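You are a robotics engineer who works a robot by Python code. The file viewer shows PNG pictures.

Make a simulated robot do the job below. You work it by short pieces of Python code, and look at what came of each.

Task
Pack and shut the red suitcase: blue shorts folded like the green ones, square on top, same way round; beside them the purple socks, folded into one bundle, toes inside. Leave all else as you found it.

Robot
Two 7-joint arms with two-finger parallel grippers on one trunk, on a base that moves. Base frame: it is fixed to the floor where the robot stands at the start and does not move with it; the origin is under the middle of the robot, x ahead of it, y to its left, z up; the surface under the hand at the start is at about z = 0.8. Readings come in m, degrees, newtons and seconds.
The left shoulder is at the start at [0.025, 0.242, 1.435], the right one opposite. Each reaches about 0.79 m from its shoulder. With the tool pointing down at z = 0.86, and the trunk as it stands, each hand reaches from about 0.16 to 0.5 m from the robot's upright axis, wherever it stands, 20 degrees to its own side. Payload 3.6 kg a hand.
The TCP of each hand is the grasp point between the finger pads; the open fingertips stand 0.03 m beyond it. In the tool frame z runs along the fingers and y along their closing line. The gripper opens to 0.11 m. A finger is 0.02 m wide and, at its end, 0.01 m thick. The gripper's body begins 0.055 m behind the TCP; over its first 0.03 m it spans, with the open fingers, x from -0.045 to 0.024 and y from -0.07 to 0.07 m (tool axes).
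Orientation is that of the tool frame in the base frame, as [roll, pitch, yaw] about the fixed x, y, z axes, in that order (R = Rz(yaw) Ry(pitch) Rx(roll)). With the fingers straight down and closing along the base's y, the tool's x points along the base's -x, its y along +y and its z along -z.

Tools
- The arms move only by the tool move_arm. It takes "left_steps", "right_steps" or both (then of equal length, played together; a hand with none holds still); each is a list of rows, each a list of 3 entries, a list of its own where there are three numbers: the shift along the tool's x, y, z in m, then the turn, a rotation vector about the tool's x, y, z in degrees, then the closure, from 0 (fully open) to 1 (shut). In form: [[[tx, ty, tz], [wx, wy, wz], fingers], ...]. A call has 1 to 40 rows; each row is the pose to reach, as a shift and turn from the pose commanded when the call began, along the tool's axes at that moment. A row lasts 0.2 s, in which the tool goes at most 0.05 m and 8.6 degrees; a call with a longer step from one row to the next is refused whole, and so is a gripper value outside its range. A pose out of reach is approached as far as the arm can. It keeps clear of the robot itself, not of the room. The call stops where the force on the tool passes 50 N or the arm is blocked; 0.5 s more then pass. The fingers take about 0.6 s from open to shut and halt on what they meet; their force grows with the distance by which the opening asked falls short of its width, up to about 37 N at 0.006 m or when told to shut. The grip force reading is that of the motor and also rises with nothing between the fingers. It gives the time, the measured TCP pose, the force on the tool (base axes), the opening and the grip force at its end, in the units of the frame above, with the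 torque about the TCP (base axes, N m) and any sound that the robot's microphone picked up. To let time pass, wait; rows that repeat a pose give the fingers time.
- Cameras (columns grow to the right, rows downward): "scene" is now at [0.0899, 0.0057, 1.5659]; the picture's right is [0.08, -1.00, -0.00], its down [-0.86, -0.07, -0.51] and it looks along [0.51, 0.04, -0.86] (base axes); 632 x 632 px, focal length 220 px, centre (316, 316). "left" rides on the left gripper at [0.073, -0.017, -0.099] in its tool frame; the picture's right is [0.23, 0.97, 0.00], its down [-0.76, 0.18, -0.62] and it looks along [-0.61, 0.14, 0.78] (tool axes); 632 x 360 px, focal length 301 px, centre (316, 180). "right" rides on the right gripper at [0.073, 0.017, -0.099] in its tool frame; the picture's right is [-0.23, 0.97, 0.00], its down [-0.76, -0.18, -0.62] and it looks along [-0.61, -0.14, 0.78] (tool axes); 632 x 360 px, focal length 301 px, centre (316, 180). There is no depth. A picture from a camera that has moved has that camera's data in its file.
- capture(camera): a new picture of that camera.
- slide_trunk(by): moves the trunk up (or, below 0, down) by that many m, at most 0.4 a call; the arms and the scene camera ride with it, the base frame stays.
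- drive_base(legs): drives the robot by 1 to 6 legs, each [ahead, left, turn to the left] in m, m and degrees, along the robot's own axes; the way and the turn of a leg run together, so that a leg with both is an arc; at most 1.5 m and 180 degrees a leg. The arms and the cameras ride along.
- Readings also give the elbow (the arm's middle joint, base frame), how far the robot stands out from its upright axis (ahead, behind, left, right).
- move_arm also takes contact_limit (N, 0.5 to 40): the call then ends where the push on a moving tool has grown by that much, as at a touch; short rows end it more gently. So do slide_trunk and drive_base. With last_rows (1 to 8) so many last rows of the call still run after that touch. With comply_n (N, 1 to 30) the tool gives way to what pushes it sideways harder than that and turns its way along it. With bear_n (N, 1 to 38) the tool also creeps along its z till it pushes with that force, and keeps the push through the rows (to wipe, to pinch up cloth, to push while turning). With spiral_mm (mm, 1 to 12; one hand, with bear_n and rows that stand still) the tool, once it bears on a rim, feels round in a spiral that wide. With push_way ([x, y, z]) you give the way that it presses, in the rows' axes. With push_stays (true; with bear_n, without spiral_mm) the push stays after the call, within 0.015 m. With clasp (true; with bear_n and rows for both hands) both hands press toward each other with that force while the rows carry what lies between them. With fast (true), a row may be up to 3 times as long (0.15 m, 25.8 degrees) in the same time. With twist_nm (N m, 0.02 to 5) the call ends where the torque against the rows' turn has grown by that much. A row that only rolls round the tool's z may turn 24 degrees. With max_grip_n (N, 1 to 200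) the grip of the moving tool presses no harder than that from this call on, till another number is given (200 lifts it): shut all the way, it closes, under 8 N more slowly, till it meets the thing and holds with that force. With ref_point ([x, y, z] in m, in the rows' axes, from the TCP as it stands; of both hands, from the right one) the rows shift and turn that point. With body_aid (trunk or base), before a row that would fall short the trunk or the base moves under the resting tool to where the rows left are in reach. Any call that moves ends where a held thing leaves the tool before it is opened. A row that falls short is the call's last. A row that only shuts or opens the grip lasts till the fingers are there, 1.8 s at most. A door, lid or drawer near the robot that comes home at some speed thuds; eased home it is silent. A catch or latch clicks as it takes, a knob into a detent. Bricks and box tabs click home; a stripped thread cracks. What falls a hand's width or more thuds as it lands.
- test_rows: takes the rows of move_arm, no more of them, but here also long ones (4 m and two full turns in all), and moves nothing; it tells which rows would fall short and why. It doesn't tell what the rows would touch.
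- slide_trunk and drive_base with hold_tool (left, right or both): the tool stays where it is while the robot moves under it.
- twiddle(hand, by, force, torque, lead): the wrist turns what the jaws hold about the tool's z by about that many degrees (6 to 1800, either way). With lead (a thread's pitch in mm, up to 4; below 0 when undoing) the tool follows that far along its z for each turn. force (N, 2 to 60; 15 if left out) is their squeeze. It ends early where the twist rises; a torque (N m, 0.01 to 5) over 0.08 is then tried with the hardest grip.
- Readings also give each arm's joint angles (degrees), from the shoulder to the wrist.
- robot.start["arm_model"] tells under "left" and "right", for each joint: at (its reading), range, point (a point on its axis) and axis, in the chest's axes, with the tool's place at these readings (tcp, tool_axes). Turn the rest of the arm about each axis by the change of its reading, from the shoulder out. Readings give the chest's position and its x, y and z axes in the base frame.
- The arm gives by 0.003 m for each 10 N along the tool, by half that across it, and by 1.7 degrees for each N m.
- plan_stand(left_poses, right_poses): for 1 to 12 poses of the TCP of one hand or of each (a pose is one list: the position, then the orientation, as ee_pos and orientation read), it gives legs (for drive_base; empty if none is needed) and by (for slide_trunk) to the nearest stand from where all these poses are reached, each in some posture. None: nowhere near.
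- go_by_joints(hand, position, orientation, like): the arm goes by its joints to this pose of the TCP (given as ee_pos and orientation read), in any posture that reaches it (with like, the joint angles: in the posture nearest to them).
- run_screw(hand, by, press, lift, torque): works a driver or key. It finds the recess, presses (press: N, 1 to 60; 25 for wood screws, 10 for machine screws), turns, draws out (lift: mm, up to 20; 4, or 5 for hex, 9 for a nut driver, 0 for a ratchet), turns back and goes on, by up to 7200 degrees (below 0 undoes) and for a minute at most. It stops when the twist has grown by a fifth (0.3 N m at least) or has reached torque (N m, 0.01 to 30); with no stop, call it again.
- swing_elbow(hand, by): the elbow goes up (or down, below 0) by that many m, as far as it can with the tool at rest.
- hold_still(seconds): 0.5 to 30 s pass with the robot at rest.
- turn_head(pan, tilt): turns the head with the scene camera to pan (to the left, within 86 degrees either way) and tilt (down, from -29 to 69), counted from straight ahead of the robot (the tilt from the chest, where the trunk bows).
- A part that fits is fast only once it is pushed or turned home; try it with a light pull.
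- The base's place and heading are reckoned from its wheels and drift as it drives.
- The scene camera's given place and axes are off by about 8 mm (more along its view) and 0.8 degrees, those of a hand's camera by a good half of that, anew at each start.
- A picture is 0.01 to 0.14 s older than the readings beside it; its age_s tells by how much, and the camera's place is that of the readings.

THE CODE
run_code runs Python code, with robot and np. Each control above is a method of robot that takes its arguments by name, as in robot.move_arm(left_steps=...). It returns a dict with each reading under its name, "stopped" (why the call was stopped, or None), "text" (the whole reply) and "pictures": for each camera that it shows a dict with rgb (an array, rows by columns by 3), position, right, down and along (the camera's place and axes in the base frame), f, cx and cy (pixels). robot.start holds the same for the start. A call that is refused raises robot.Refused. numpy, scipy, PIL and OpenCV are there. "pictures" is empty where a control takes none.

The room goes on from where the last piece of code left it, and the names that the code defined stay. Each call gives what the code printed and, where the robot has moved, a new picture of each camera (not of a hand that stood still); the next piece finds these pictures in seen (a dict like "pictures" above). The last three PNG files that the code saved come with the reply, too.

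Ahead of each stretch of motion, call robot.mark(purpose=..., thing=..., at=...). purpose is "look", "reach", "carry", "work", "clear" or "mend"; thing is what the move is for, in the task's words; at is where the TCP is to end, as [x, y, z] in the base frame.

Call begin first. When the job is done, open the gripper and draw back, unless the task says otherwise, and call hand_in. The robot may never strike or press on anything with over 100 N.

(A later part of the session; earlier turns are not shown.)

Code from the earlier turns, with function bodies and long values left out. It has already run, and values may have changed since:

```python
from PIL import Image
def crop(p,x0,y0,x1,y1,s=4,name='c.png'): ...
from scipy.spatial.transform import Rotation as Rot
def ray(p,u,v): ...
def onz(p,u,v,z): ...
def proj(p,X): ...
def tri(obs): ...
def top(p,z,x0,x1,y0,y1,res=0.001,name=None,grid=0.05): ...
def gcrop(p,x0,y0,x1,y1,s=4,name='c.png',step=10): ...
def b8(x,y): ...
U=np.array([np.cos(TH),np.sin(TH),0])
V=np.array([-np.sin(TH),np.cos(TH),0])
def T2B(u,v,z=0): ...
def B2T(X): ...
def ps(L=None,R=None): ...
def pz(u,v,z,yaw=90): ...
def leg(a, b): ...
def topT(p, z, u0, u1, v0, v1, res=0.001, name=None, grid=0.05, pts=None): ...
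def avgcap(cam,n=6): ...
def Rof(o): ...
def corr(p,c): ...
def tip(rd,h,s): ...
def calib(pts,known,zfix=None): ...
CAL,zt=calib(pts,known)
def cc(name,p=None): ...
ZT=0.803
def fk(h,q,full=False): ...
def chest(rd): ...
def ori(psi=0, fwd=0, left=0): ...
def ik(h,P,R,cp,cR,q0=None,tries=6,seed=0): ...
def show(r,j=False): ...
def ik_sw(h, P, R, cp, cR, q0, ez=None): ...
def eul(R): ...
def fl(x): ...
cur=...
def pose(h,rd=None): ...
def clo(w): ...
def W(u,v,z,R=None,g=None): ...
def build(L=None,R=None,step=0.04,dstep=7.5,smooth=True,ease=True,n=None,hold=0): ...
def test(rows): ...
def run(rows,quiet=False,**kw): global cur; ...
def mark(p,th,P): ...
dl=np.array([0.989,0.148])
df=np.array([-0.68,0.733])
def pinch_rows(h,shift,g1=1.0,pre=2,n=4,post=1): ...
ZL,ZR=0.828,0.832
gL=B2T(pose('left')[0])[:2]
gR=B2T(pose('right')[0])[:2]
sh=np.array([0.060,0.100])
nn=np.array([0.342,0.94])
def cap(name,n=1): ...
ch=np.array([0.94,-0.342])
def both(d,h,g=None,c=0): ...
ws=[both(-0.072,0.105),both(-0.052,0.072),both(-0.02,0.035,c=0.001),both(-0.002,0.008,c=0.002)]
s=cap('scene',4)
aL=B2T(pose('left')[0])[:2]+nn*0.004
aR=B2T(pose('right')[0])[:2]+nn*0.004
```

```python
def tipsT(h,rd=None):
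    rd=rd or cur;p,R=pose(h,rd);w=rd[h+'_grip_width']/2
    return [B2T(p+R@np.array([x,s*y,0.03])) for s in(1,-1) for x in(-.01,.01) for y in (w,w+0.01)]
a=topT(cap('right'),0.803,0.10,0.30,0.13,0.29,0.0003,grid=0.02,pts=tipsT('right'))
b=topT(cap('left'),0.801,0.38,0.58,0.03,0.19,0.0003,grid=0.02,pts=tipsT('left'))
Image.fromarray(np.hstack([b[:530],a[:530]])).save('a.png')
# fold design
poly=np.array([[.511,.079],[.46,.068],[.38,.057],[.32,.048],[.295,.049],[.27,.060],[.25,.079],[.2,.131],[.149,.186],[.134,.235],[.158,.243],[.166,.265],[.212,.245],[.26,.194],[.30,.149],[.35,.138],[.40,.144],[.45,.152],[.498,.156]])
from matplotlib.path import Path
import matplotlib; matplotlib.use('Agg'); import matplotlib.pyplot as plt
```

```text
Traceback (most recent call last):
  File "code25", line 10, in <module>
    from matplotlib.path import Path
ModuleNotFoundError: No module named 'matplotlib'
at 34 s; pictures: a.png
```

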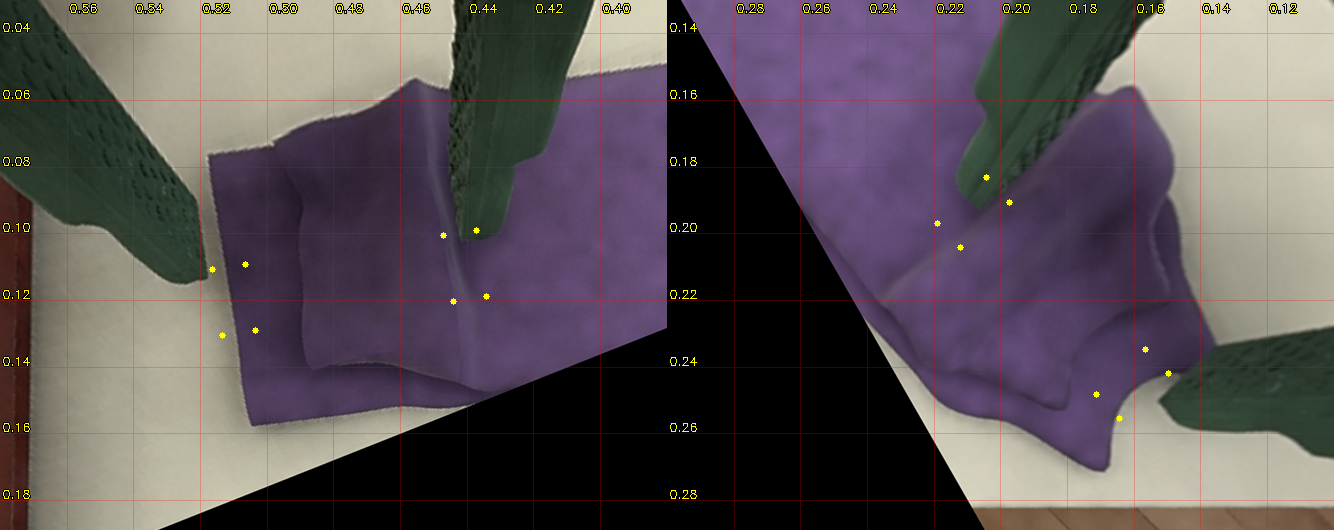

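```python
notch=np.array([0.1585,0.2445])
pR=notch-df*(0.0105+0.028)
mark("reach","purple socks' toes",T2B(*pR,ZR))
run(build(R=[W(*pR,ZR+0.012,ori(-47),clo(0.056)),W(*pR,ZR+0.004)],step=0.012,ease=False,smooth=False),quiet=True)
mark("work","purple socks' toes",T2B(*(pR-df*0.018),ZR))
run(dict(right_steps=pinch_rows('right',-df*0.018,pre=3)),bear_n=4)
```

```text
left [0.475 0.115 0.853] z [ 0. -0. -1.] y [0.99 0.14 0.  ] F [0.0, 0.6, -0.3] w 0.06 gf 0.1 elbow [0.71 0.27 1.11] 
right [0.1971 0.2038 0.8336] z [-0.  0. -1.] y [ 0.68 -0.73 -0.  ] F [-1.0, 1.0, 5.9] w 0.0048 gf 29.9 elbow [-0.07  0.31  1.08] 
clock 37.1 stopped None base [0.33  0.608] -90.6 chest [0.332 0.563 1.21 ] out [0.55, 0.3, 0.44, 0.46]
["right joints allow a turn about the tool's z of: [270.0, -110.0]"]
at 37 s; pictures: scene, right
```

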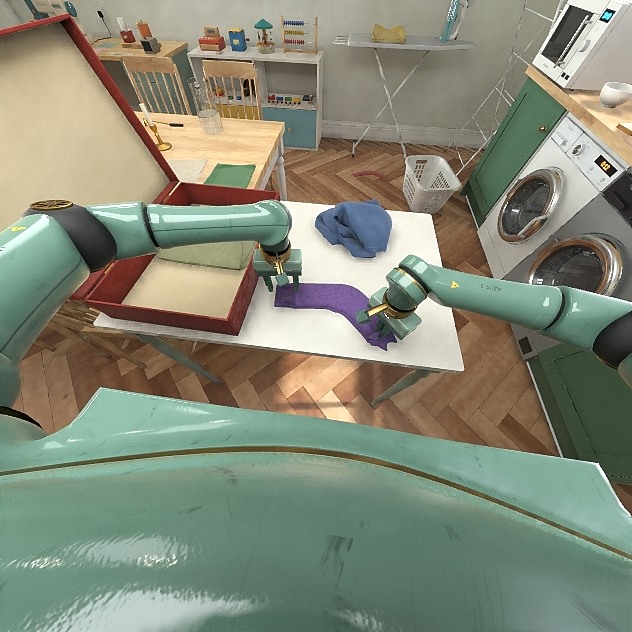

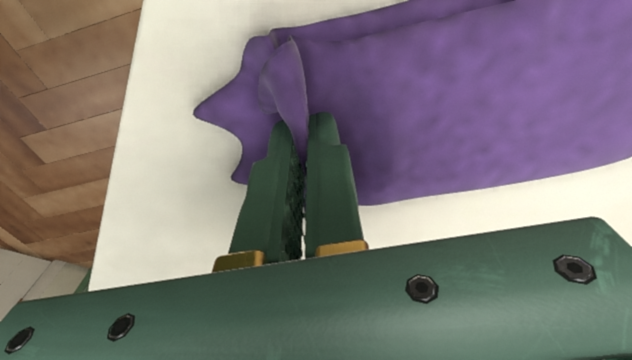

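```python
F1=np.array([0.242,0.149]);e1=np.array([0.911,-0.413])
g0=B2T(pose('right')[0])[:2]
mark("work","purple socks' toes",T2B(*(F1+e1*0.05),ZR+0.015))
run(build(R=[W(*(g0-df*0.004),ZR+0.018),W(*(g0-df*0.022),ZR+0.04,ori(-43))],step=0.015))
```

```text
left [0.4753 0.1147 0.8529] z [ 0. -0. -1.] y [0.99 0.14 0.  ] F [0.0, 0.4, -0.4] w 0.06 gf 0.0 elbow [0.71 0.27 1.11] 
right [0.2123 0.1873 0.8709] z [-0. -0. -1.] y [ 0.73 -0.68 -0.  ] F [-0.2, -0.3, -0.5] w 0.0048 gf 30.0 elbow [-0.06  0.29  1.1 ] 
clock 38.4 stopped None base [0.33  0.608] -90.6 chest [0.332 0.563 1.209] out [0.55, 0.3, 0.44, 0.44]
["right joints allow a turn about the tool's z of: [280.0, -100.0]"]
at 39 s; pictures: scene, right
```

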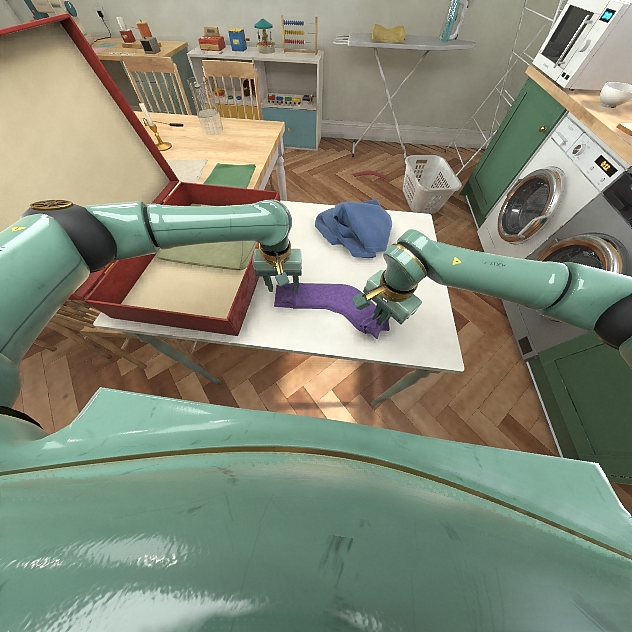

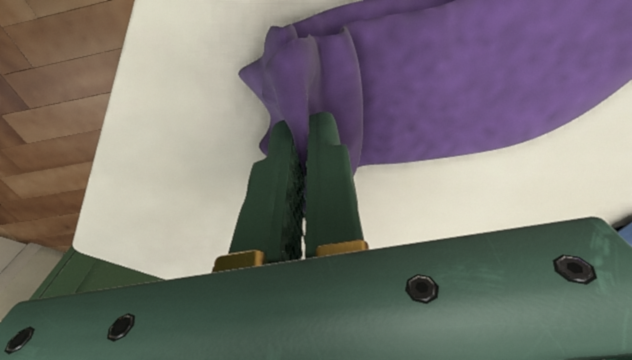

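```python
pr=cap('right')
print(proj(pr,T2B(0.166,0.265,0.803)),proj(pr,T2B(0.134,0.235,0.803)),proj(pr,T2B(0.177,0.253,0.803)))
gcrop(pr,180,0,480,220,4,'a.png',20);gcrop(cap('scene',4),320,270,430,360,10,'b.png')
```

```text
[149.04034081  91.06712322] [182.63323168 155.09684682] [176.39265363  86.93348464]
at 39 s; pictures: a.png, b.png
```

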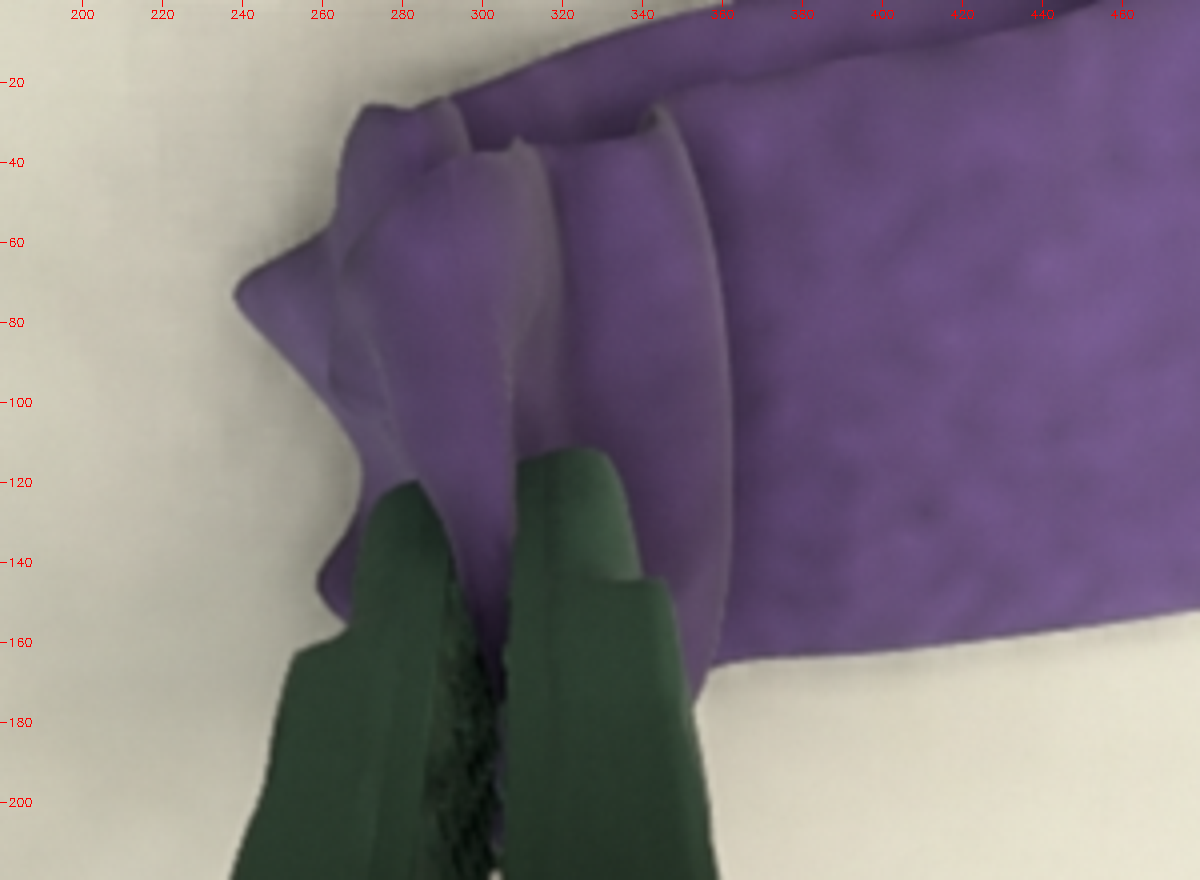

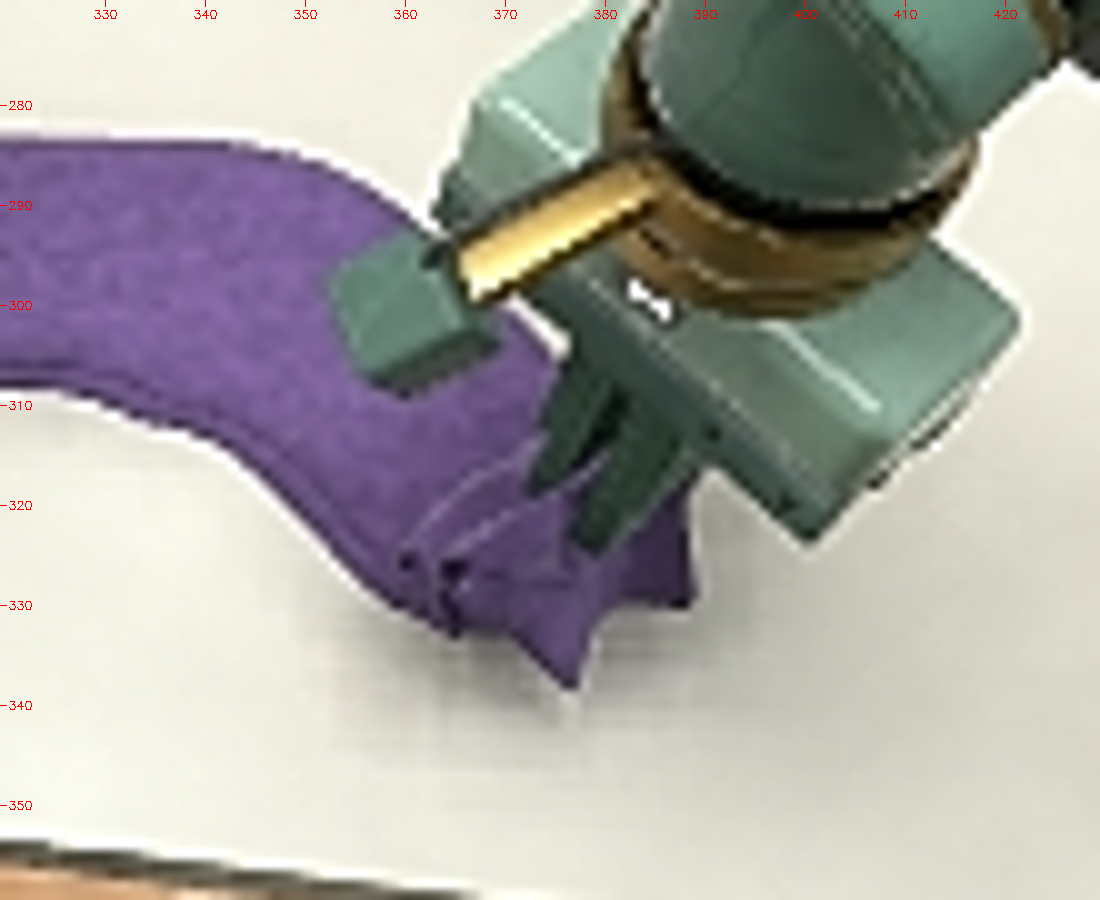

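```python
def lean(R,d,ang):
    # tip the fingers toward the table direction d=(du,dv) by ang degrees
    D=U*d[0]+V*d[1];D=D/np.linalg.norm(D);ax=np.cross([0,0,-1.0],D)
    return Rot.from_rotvec(ax*np.radians(ang)).as_matrix()@R
def tipW(u,v,z,R,g=None): return (T2B(u,v,z)-R[:,2]*0.03,R,g)
ZT=0.800
for ang in (15,25,35,45):
    R1_=lean(ori(-35),-e1,ang*0.4);R2_=lean(ori(-24),-e1,ang)
    rows=build(L=[W(0.51,0.115,0.92),W(0.56,0.115,0.96)],R=[tipW(*(F1+e1*0.0),ZT+0.055,R1_),tipW(*(F1+e1*0.055),ZT+0.025,R2_)],step=0.02)
    print(ang);test(rows)
```

```text
15
[9, 9] every row is in reach
25
[9, 9] every row is in reach
35
[9, 9] every row is in reach
45
[9, 9] right hand would fall short: row 8, 9 (row 8: joint 2 at its end (1 is at the shoulder); short by 0.01 m and 3.0 degrees; the last pose is in reach with the trunk moved by -0.15 m; with body_aid the robot looks for a place from which the rows are in reach)
at 39 s; pictures: scene
```

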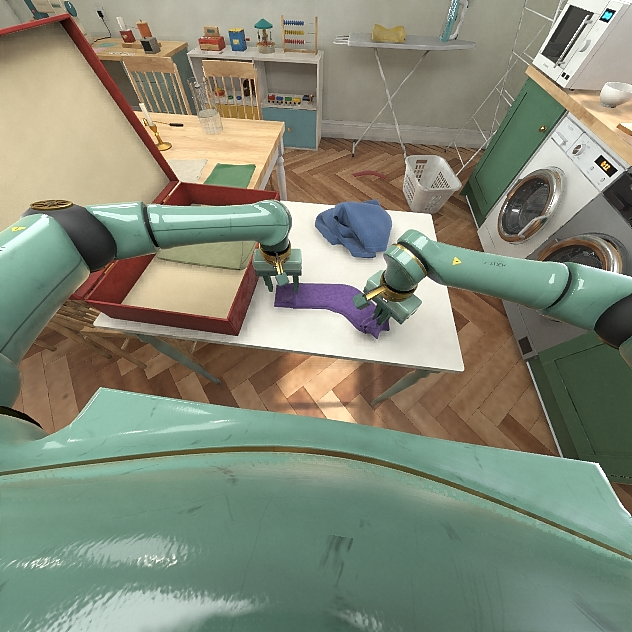

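```python
ang=35
R1_=lean(ori(-35),-e1,ang*0.4);R2_=lean(ori(-26),-e1,ang*0.85);R3_=lean(ori(-24),-e1,ang)
rows=build(L=[W(0.49,0.115,0.92),W(0.55,0.115,0.955),W(0.555,0.115,0.96)],R=[tipW(*(F1+e1*0.0),ZT+0.056,R1_),tipW(*(F1+e1*0.04),ZT+0.042,R2_),tipW(*(F1+e1*0.06),ZT+0.026,R3_)],step=0.02)
test(rows);run(rows)
gcrop(cap('scene',4),270,250,420,360,8,'b.png')
```

```text
[10, 10] right hand would fall short: row 10 (row 10: joint 2 at its end (1 is at the shoulder); short by 0.004 m and 1.0 degrees; the last pose is in reach with the trunk moved by -0.1 m; with body_aid the robot looks for a place from which the rows are in reach)
left [0.5548 0.115  0.9601] z [ 0.  0. -1.] y [0.99 0.15 0.  ] F [0.1, 0.1, -0.1] w 0.06 gf 0.1 elbow [0.77 0.3  1.18] 
right [0.3093 0.1185 0.8538] z [-0.52  0.23 -0.83] y [ 0.75 -0.34 -0.56] F [0.2, 0.1, -0.3] w 0.0046 gf 28.8 elbow [0.24 0.29 1.11] 
clock 41.7 stopped None base [0.33  0.608] -90.6 chest [0.332 0.563 1.209] out [0.59, 0.3, 0.51, 0.31]
['right hand out of reach, approached as far as the arm can: row 10 (row 10: joint 2 at its end (1 is at the shoulder); short by 0.004 m and 1.0 degrees)', "left joints allow a turn about the tool's z of: [290.0, -80.0]", "right joints allow a turn about the tool's z of: [330.0, -20.0]"]
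at 42 s; pictures: scene, right, left, b.png
```

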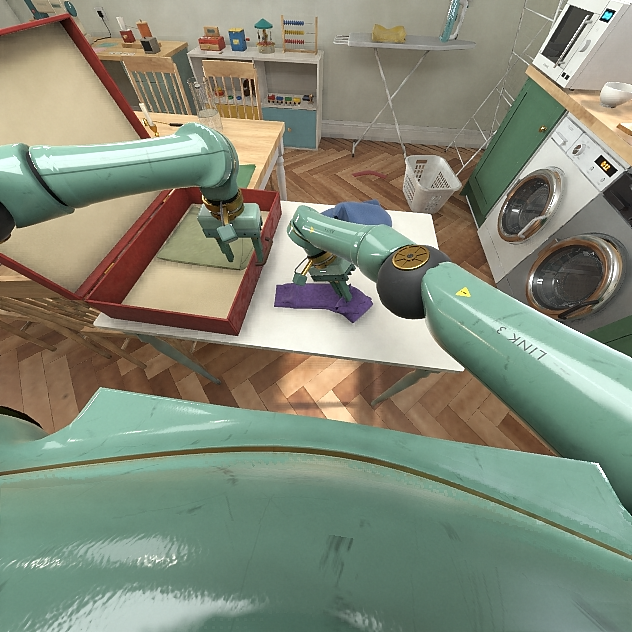

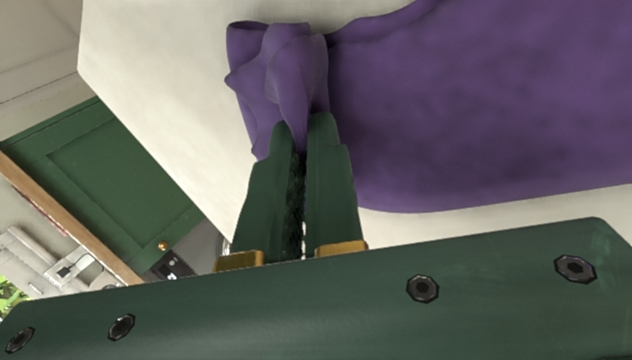

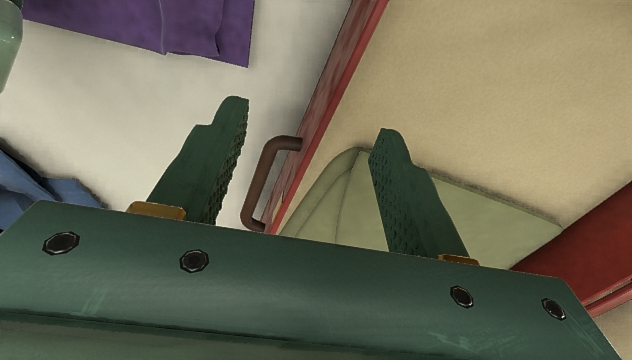

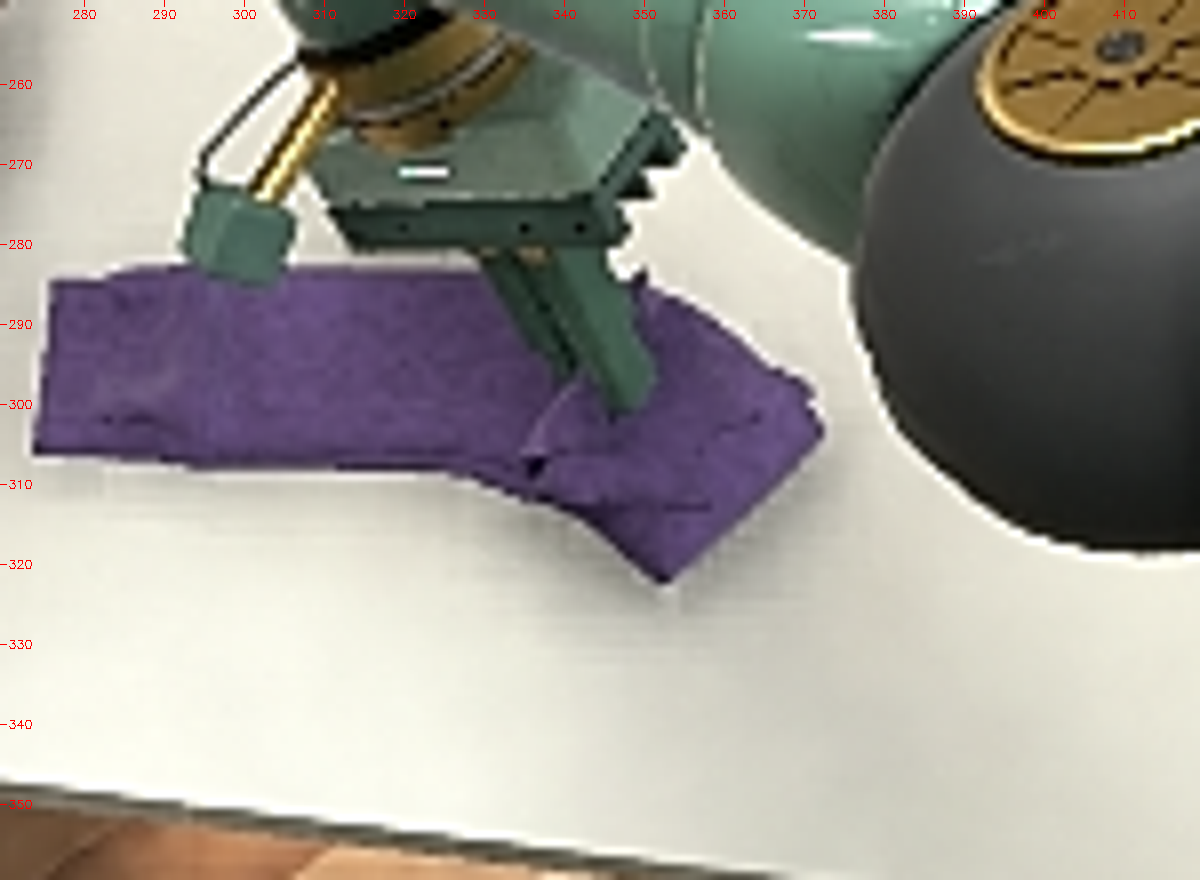

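```python
def tipT(h,rd=None):
    p,R=pose(h,rd);return B2T(p+R[:,2]*0.03)
t0=tipT('right');print(t0);t0=t0[:2]
mark("clear","purple socks' toes",T2B(*(t0+e1*0.06),0.9))
rows=build(R=[tipW(*(t0+e1*0.004),ZT+0.021,lean(ori(-24),-e1,30),1.0),tipW(*(t0+e1*0.014),ZT+0.018,lean(ori(-24),-e1,25),clo(0.022)),tipW(*(t0+e1*0.035),ZT+0.0145,lean(ori(-24),-e1,15),clo(0.024)),tipW(*(t0+e1*0.07),ZT+0.013,lean(ori(-24),-e1,5),clo(0.024)),tipW(*(t0+e1*0.078),ZT+0.05,ori(-24),clo(0.024))],step=0.014)
test(rows);run(rows)
topT(cap('scene',4),ZT+0.008,0.1,0.6,-0.05,0.3,0.0005,'a.png');
```

```text
[0.29380303 0.12542608 0.82904663]
[9] every row is in reach
left [0.5545 0.1162 0.96  ] z [ 0.  0. -1.] y [0.99 0.15 0.  ] F [0.0, 0.3, 0.2] w 0.06 gf 0.1 elbow [0.78 0.3  1.18] 
right [0.3646 0.0938 0.8803] z [-0.  0. -1.] y [ 0.91 -0.41 -0.  ] F [0.0, -0.1, -0.1] w 0.0236 gf 0.1 elbow [0.12 0.25 1.12] 
clock 44.0 stopped None base [0.33  0.608] -90.6 chest [0.332 0.563 1.21 ] out [0.57, 0.3, 0.51, 0.3]
["right joints allow a turn about the tool's z of: [310.0, -50.0]"]
at 44 s; pictures: scene, right, a.png
```

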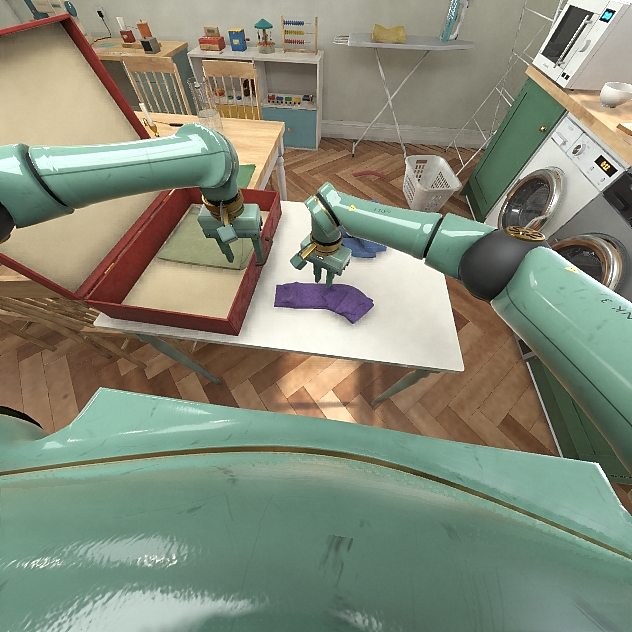

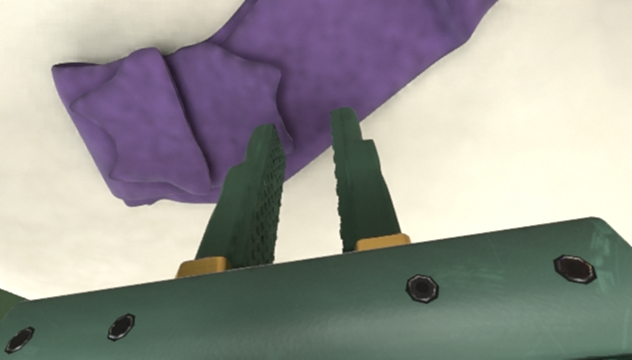

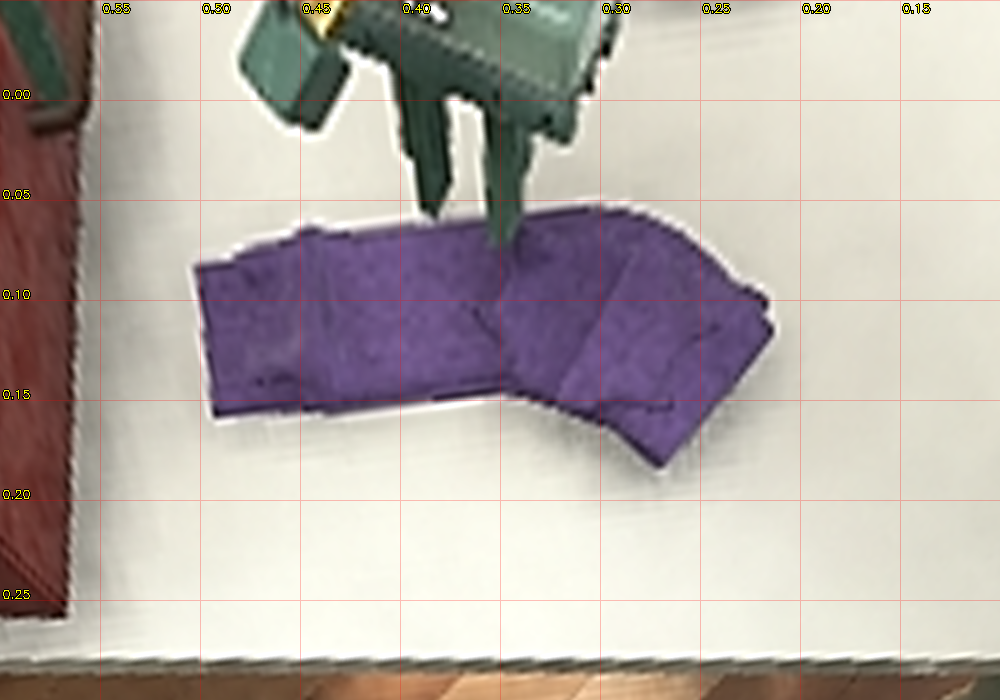

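```python
a=topT(cap('left'),0.801,0.38,0.58,0.03,0.19,0.0003,grid=0.02)
b=topT(cap('right'),0.811,0.19,0.39,0.03,0.19,0.0003,grid=0.02)
Image.fromarray(np.hstack([a,b])).save('a.png')
F2=np.array([0.352,0.10])
for ang in (25,35,45):
    rows=build(L=[W(0.48,0.115,0.9,ori(5)),W(0.48,0.115,0.835),tipW(*(F2+dl*0.05),ZT+0.08,lean(ori(-5),e1,5)),tipW(*(F2-e1*0.02),ZT+0.085,lean(ori(-18),e1,ang*.6)),tipW(*(F2-e1*0.086),ZT+0.035,lean(ori(-24),e1,ang))],
      R=[W(0.25,0.08,0.95),W(0.12,0.05,0.98,ori(0)),W(0.05,0.05,1.0),W(0.0,0.05,1.0),W(0.0,0.05,1.0)])
    print(ang);test(rows)
```

```text
25
[17, 17] right hand would fall short: row 13, 14, 15, 16, 17 (row 13: joint 7 at its end (1 is at the shoulder); short by 0.019 m and 0.0 degrees; another posture of the arm reaches the last pose; with body_aid the robot looks for a place from which the rows are in reach)
35
[16, 16] left hand would fall short: row 16 (row 16: joint 2 at its end (1 is at the shoulder); short by 0.003 m and 0.0 degrees; the last pose is in reach with the trunk moved by -0.25 m; with body_aid the robot looks for a place from which the rows are in reach)
right hand would fall short: row 12, 13, 14, 15, 16 (row 12: joint 7 at its end (1 is at the shoulder); short by 0.018 m and 0.0 degrees; another posture of the arm reaches the last pose; with body_aid the robot looks for a place from which the rows are in reach)
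45
[17, 17] left hand would fall short: row 16, 17 (row 16: joint 2 at its end (1 is at the shoulder); short by 0.008 m and 1.0 degrees; no clear posture reaches the last pose from here; it does with the base 0.0 m ahead and -0.1 to the left; it does with the tool turned by [-8.0, 7.0, -11.0] degrees about the base axes; with body_aid the robot looks for a place from which the rows are in reach)
right hand would fall short: row 12, 13, 14, 15, 16, 17 (row 12: joint 7 at its end (1 is at the shoulder); short by 0.012 m and 0.0 degrees; another posture of the arm reaches the last pose; with body_aid the robot looks for a place from which the rows are in reach)
at 44 s; pictures: scene, a.png
```

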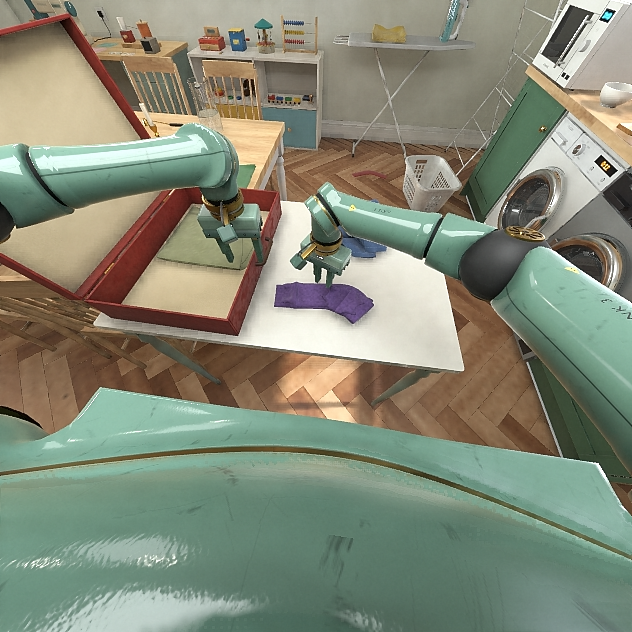

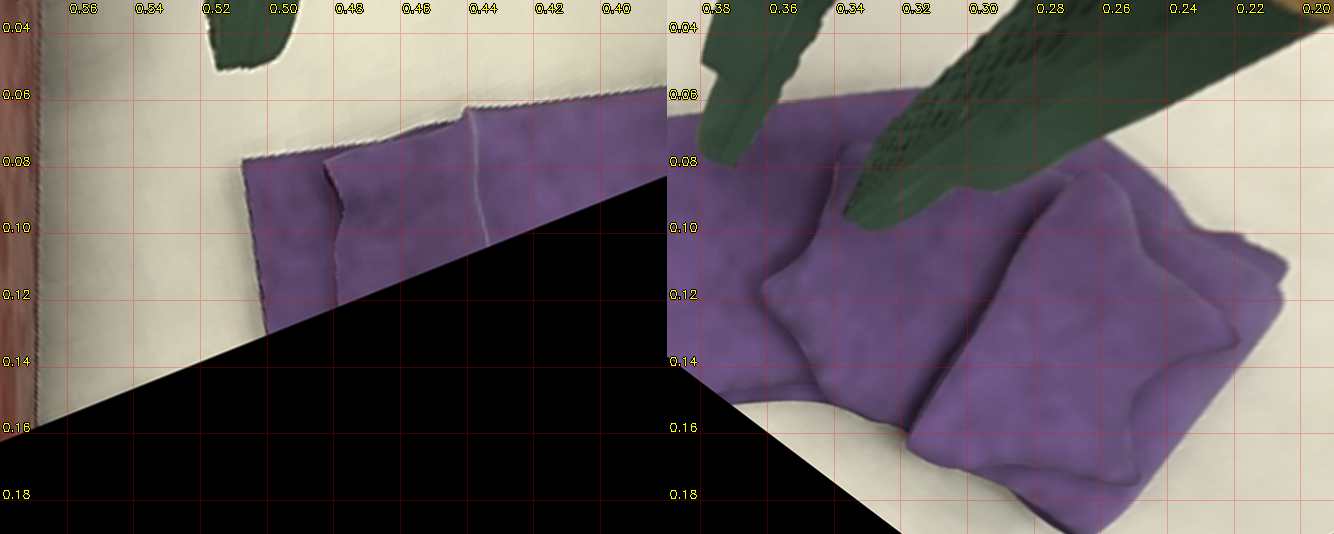

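```python
pr=cap('right',3);s=cap('scene',8)
gcrop(pr,30,10,330,220,4,'a.png',20)
im=s['rgb'].astype(float);q=dict(s);q['rgb']=np.clip((im-[70,30,90])*3.0,0,255).astype(np.uint8)
gcrop(q,310,275,385,330,16,'b.png',5)
```

```text
at 44 s; pictures: a.png, b.png
```

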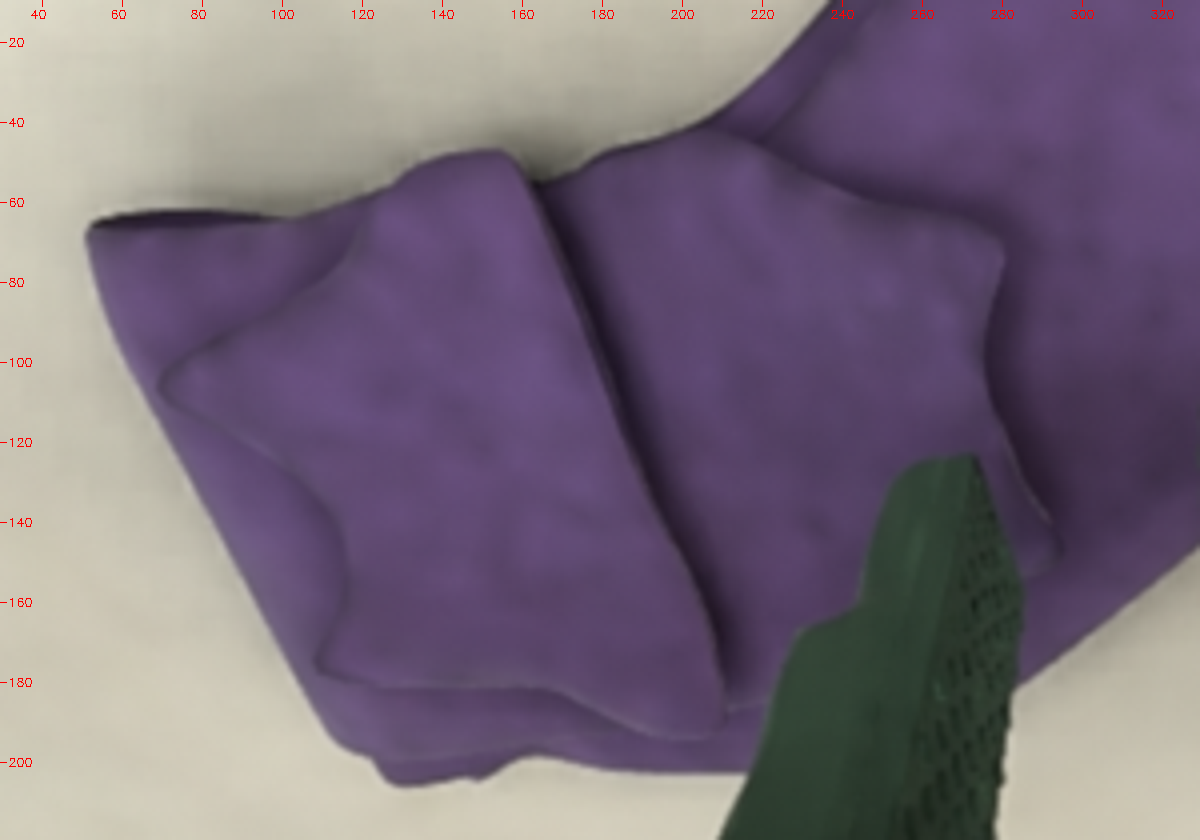

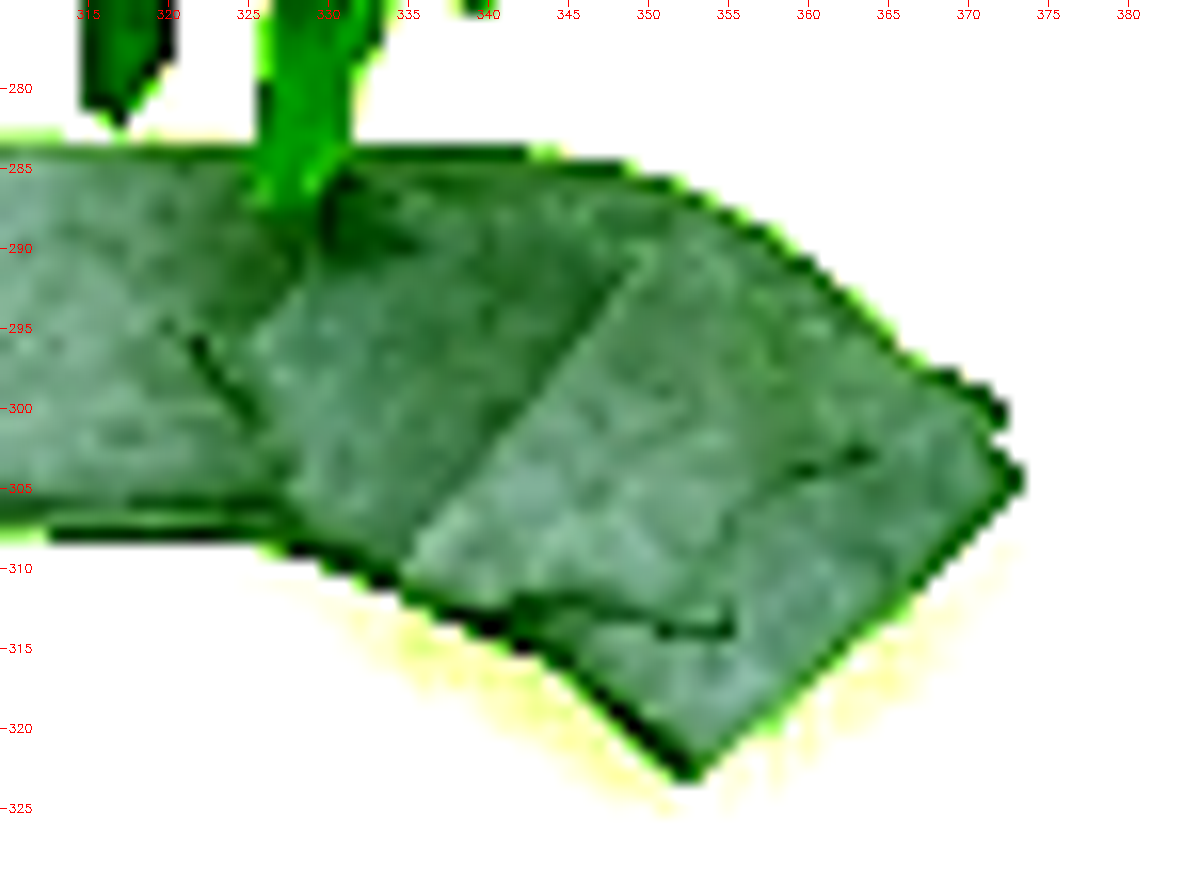

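```python
for nm,a,b in (('tip near',(69,106),(355.7,314)),('tip far',(108,176),(364.5,303)),('F1 near',(51,67),(352.7,323)),('F1 far',(112,193),(373.5,304.5)),('apex near',(157,48),(335,310)),('apex far',(210,190),(349.7,290)),('toe1',(280,72),(321.5,295.5)),('notch',(115,143),(356,306.5))):
    X,e=tri([(pr,*a),(s,*b)]);print(nm,B2T(X).round(3),e)
```

```text
tip near [0.268 0.17  0.833] [array([0.3, 5.1]), array([-0.7,  0.7])]
tip far [0.245 0.134 0.836] [array([0.5, 3.3]), array([-0.4,  0.6])]
F1 near [0.272 0.189 0.82 ] [array([0. , 1.3]), array([-0.2,  0.2])]
F1 far [0.217 0.124 0.82 ] [array([0.2, 1.1]), array([-0.1,  0.2])]
apex near [0.324 0.161 0.825] [array([-0.8,  6.5]), array([-0.9,  0.6])]
apex far [0.286 0.092 0.834] [array([-0.2, -0.9]), array([ 0.1, -0.2])]
toe1 [0.364 0.117 0.825] [array([-0.9,  3.5]), array([-0.5,  0.3])]
notch [0.267 0.145 0.832] [array([0.2, 1.9]), array([-0.3,  0.3])]
at 44 s; pictures: none, as the robot has not moved
```

```python
e2=np.array([0.885,-0.466]);b0=np.array([0.245,0.157]);Rf=lean(ori(-28),e2,8)
mark("mend","purple socks' toes",T2B(*(b0+e2*0.12),0.87))
rows=build(R=[tipW(*(b0+e2*0.04),0.858,ori(-27),0.97),tipW(*(b0+e2*0.002),0.848,Rf,0.97),tipW(*b0,0.824,Rf),tipW(*(b0+e2*0.03),0.8225,Rf),tipW(*(b0+e2*0.07),0.823,ori(-28)),tipW(*(b0+e2*0.12),0.82,ori(-28)),tipW(*(b0+e2*0.128),0.85,ori(-28))],step=0.02)
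test(rows);run(rows)
topT(cap('scene',4),ZT+0.018,0.1,0.6,-0.05,0.3,0.0005,'a.png');
```

```text
[17] every row is in reach
left [0.5544 0.1161 0.96  ] z [ 0.  0. -1.] y [0.99 0.15 0.  ] F [0.2, 0.3, -0.2] w 0.06 gf 0.1 elbow [0.77 0.3  1.18] 
right [0.3583 0.0973 0.8801] z [ 0. -0. -1.] y [ 0.89 -0.46  0.01] F [-0.1, -0.5, 0.0] w 0.004 gf 0.1 elbow [0.11 0.25 1.12] 
clock 47.7 stopped None base [0.33  0.608] -90.6 chest [0.332 0.563 1.21 ] out [0.57, 0.3, 0.51, 0.3]
["right joints allow a turn about the tool's z of: [300.0, -60.0]"]
at 48 s; pictures: scene, right, a.png
```

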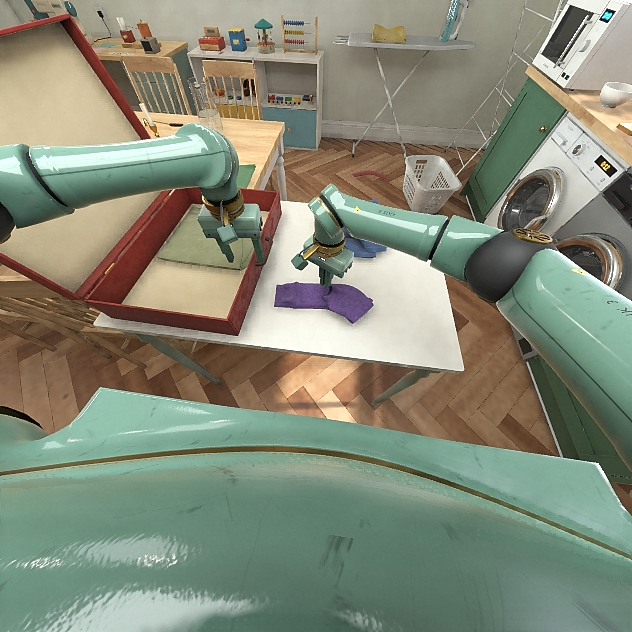

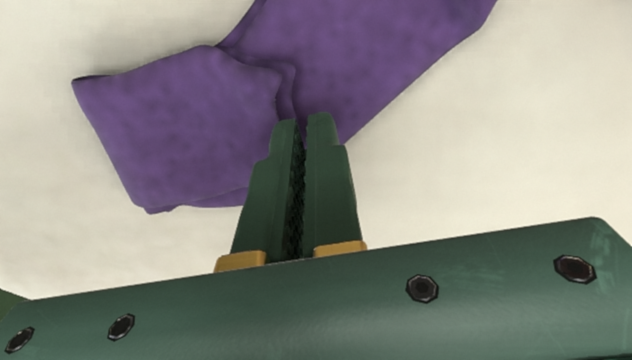

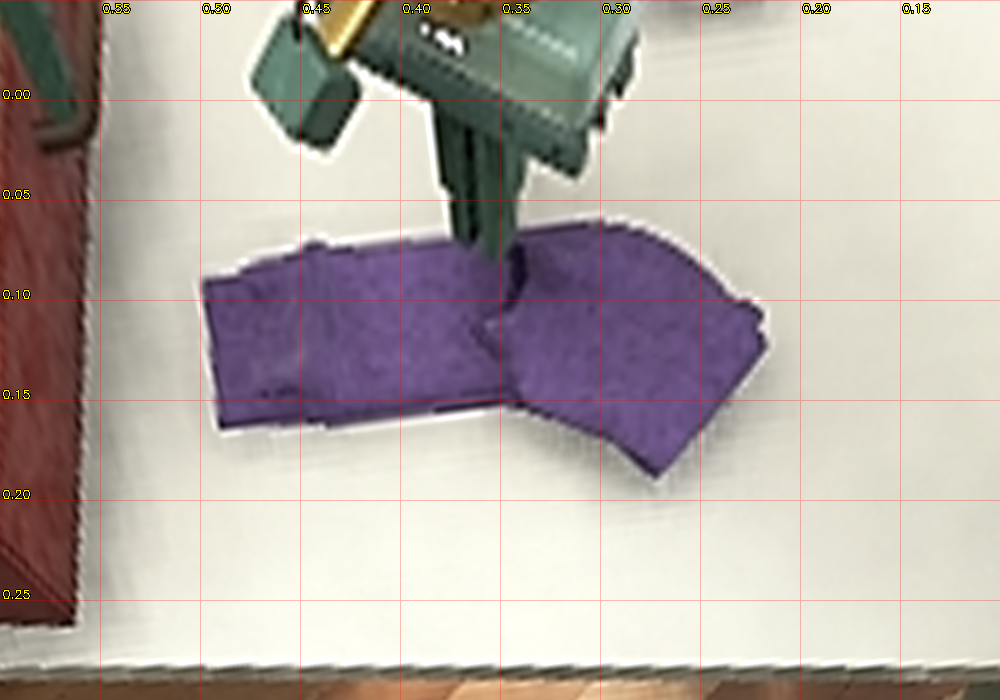

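```python
cuff=np.array([0.5025,0.116]);pL=cuff-dl*0.024
mark("reach","purple socks' cuffs",T2B(*pL,ZL))
rows=build(L=[W(0.52,0.114,0.945),W(0.485,0.113,0.90,ori(8),clo(0.05)),W(*pL,ZL+0.006,ori(8),clo(0.05))],R=[W(0.24,0.09,0.93),W(0.10,0.08,0.96),W(0.0,0.07,0.97,ori(-30),0.4)])
test(rows);run(rows)
b=topT(cap('left'),0.801,0.38,0.58,0.03,0.19,0.0003,'a.png',grid=0.02,pts=tipsT('left'))
```

```text
[11, 11] every row is in reach
left [0.4788 0.1117 0.8343] z [-0. -0. -1.] y [ 0.99  0.14 -0.  ] F [0.0, 0.1, -0.1] w 0.049 gf 0.0 elbow [0.71 0.28 1.1 ] 
right [-0.      0.0717  0.9704] z [-0.    0.01 -1.  ] y [ 0.87 -0.5  -0.01] F [-0.2, -0.6, 0.1] w 0.066 gf 0.1 elbow [-0.13  0.33  1.19] 
clock 51.1 stopped None base [0.33  0.608] -90.6 chest [0.332 0.563 1.209] out [0.59, 0.3, 0.44, 0.53]
["left joints allow a turn about the tool's z of: [260.0, -80.0]", "right joints allow a turn about the tool's z of: [340.0, -20.0]"]
at 51 s; pictures: scene, right, left, a.png
```

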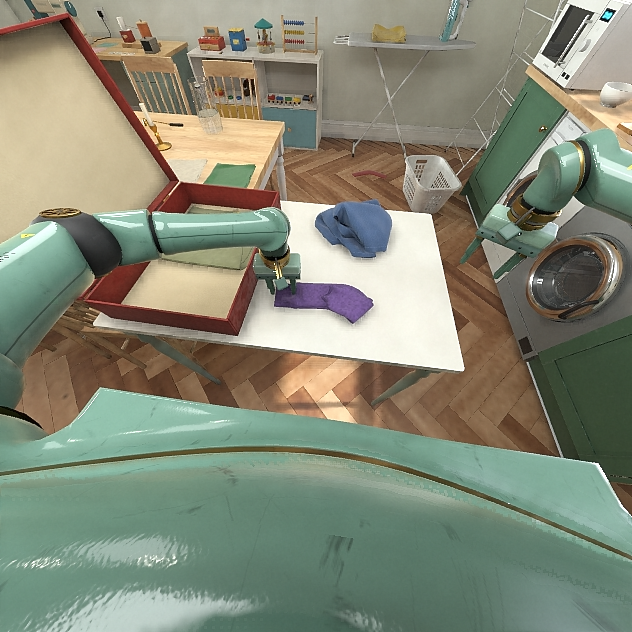

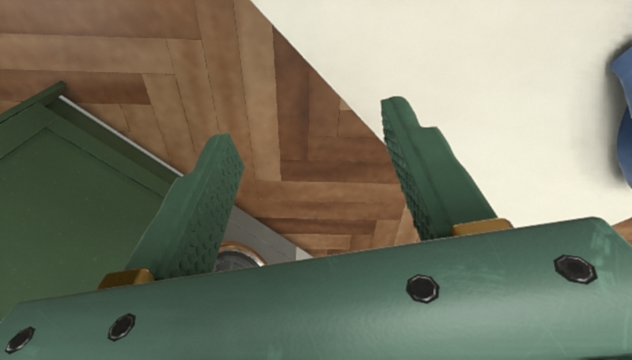

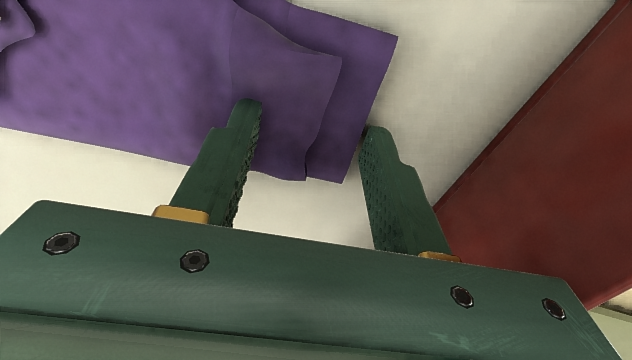

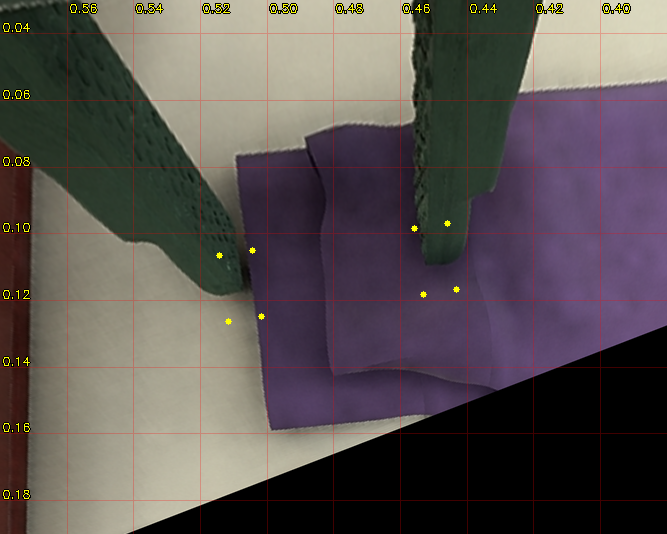

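```python
Rp=lean(ori(8),-dl,5)
run(build(L=[tipW(*(pL-dl*0.001),ZL-0.03+0.004,Rp)],n=1),quiet=True)
mark("work","purple socks' cuffs",T2B(*(pL-dl*0.016),ZL))
run(dict(left_steps=pinch_rows('left',-dl*0.016,pre=2)),bear_n=4)
```

```text
left [0.4658 0.1102 0.8296] z [-0.08 -0.01 -1.  ] y [ 0.99  0.14 -0.08] F [1.0, 0.2, 2.1] w 0.0044 gf 36.8 elbow [0.71 0.28 1.09] 
right [0.     0.0719 0.9704] z [-0.    0.01 -1.  ] y [ 0.87 -0.5  -0.01] F [-0.2, -0.6, 0.3] w 0.066 gf 0.0 elbow [-0.13  0.33  1.19] 
clock 54.0 stopped None base [0.33  0.608] -90.6 chest [0.332 0.563 1.209] out [0.59, 0.3, 0.44, 0.53]
["left joints allow a turn about the tool's z of: [260.0, -80.0]"]
at 54 s; pictures: scene, left
```

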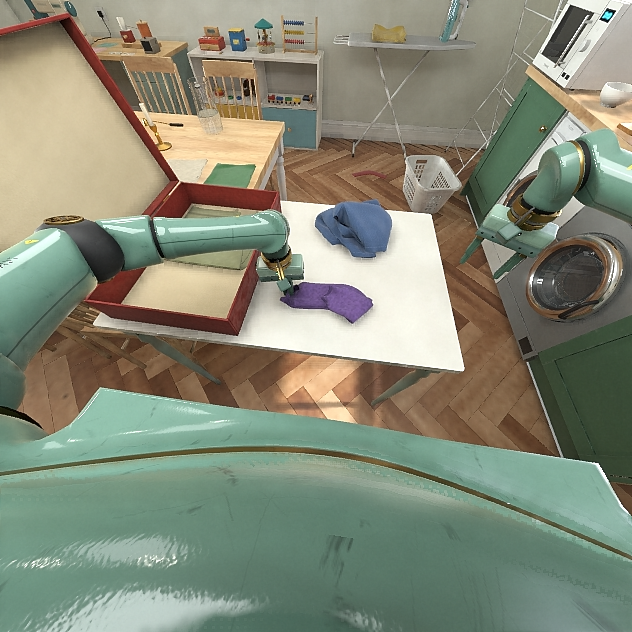

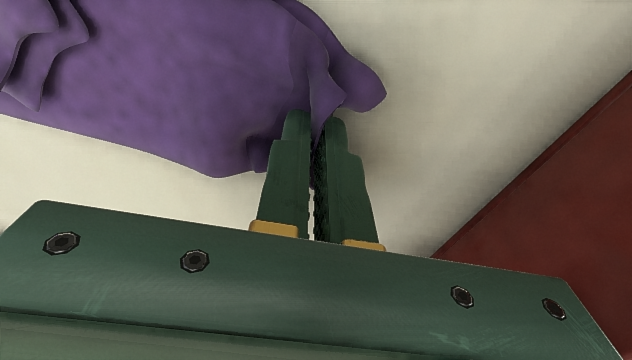

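```python
F2=np.array([0.374,0.102]);e3=np.array([0.925,-0.38]);t0=tipT('left')[:2]
mark("work","purple socks' cuffs",T2B(*(F2-e3*0.075),0.86))
rows=build(L=[tipW(*(t0-dl*0.006),ZT+0.03,ori(8)),tipW(*(F2+dl*0.045),ZT+0.068,lean(ori(2),e3,6)),tipW(*(F2-e3*0.005),ZT+0.08,lean(ori(-10),e3,18)),tipW(*(F2-e3*0.05),ZT+0.062,lean(ori(-19),e3,30)),tipW(*(F2-e3*0.076),ZT+0.04,lean(ori(-22),e3,35))],step=0.022)
test(rows);run(rows)
topT(cap('scene',4),ZT+0.018,0.1,0.6,-0.05,0.3,0.0005,'a.png');
```

```text
[12] every row is in reach
left [0.2876 0.1384 0.8629] z [ 0.53 -0.22 -0.82] y [ 0.76 -0.31  0.57] F [0.0, -0.1, 0.1] w 0.0042 gf 36.9 elbow [0.44 0.27 1.12] 
right [-0.      0.0717  0.9705] z [-0.    0.01 -1.  ] y [ 0.87 -0.5  -0.01] F [-0.2, -0.7, 0.2] w 0.066 gf 0.0 elbow [-0.13  0.33  1.19] 
clock 56.9 stopped None base [0.33  0.608] -90.6 chest [0.332 0.563 1.209] out [0.59, 0.3, 0.31, 0.53]
["left joints allow a turn about the tool's z of: [270.0, -70.0]"]
at 57 s; pictures: scene, left, a.png
```

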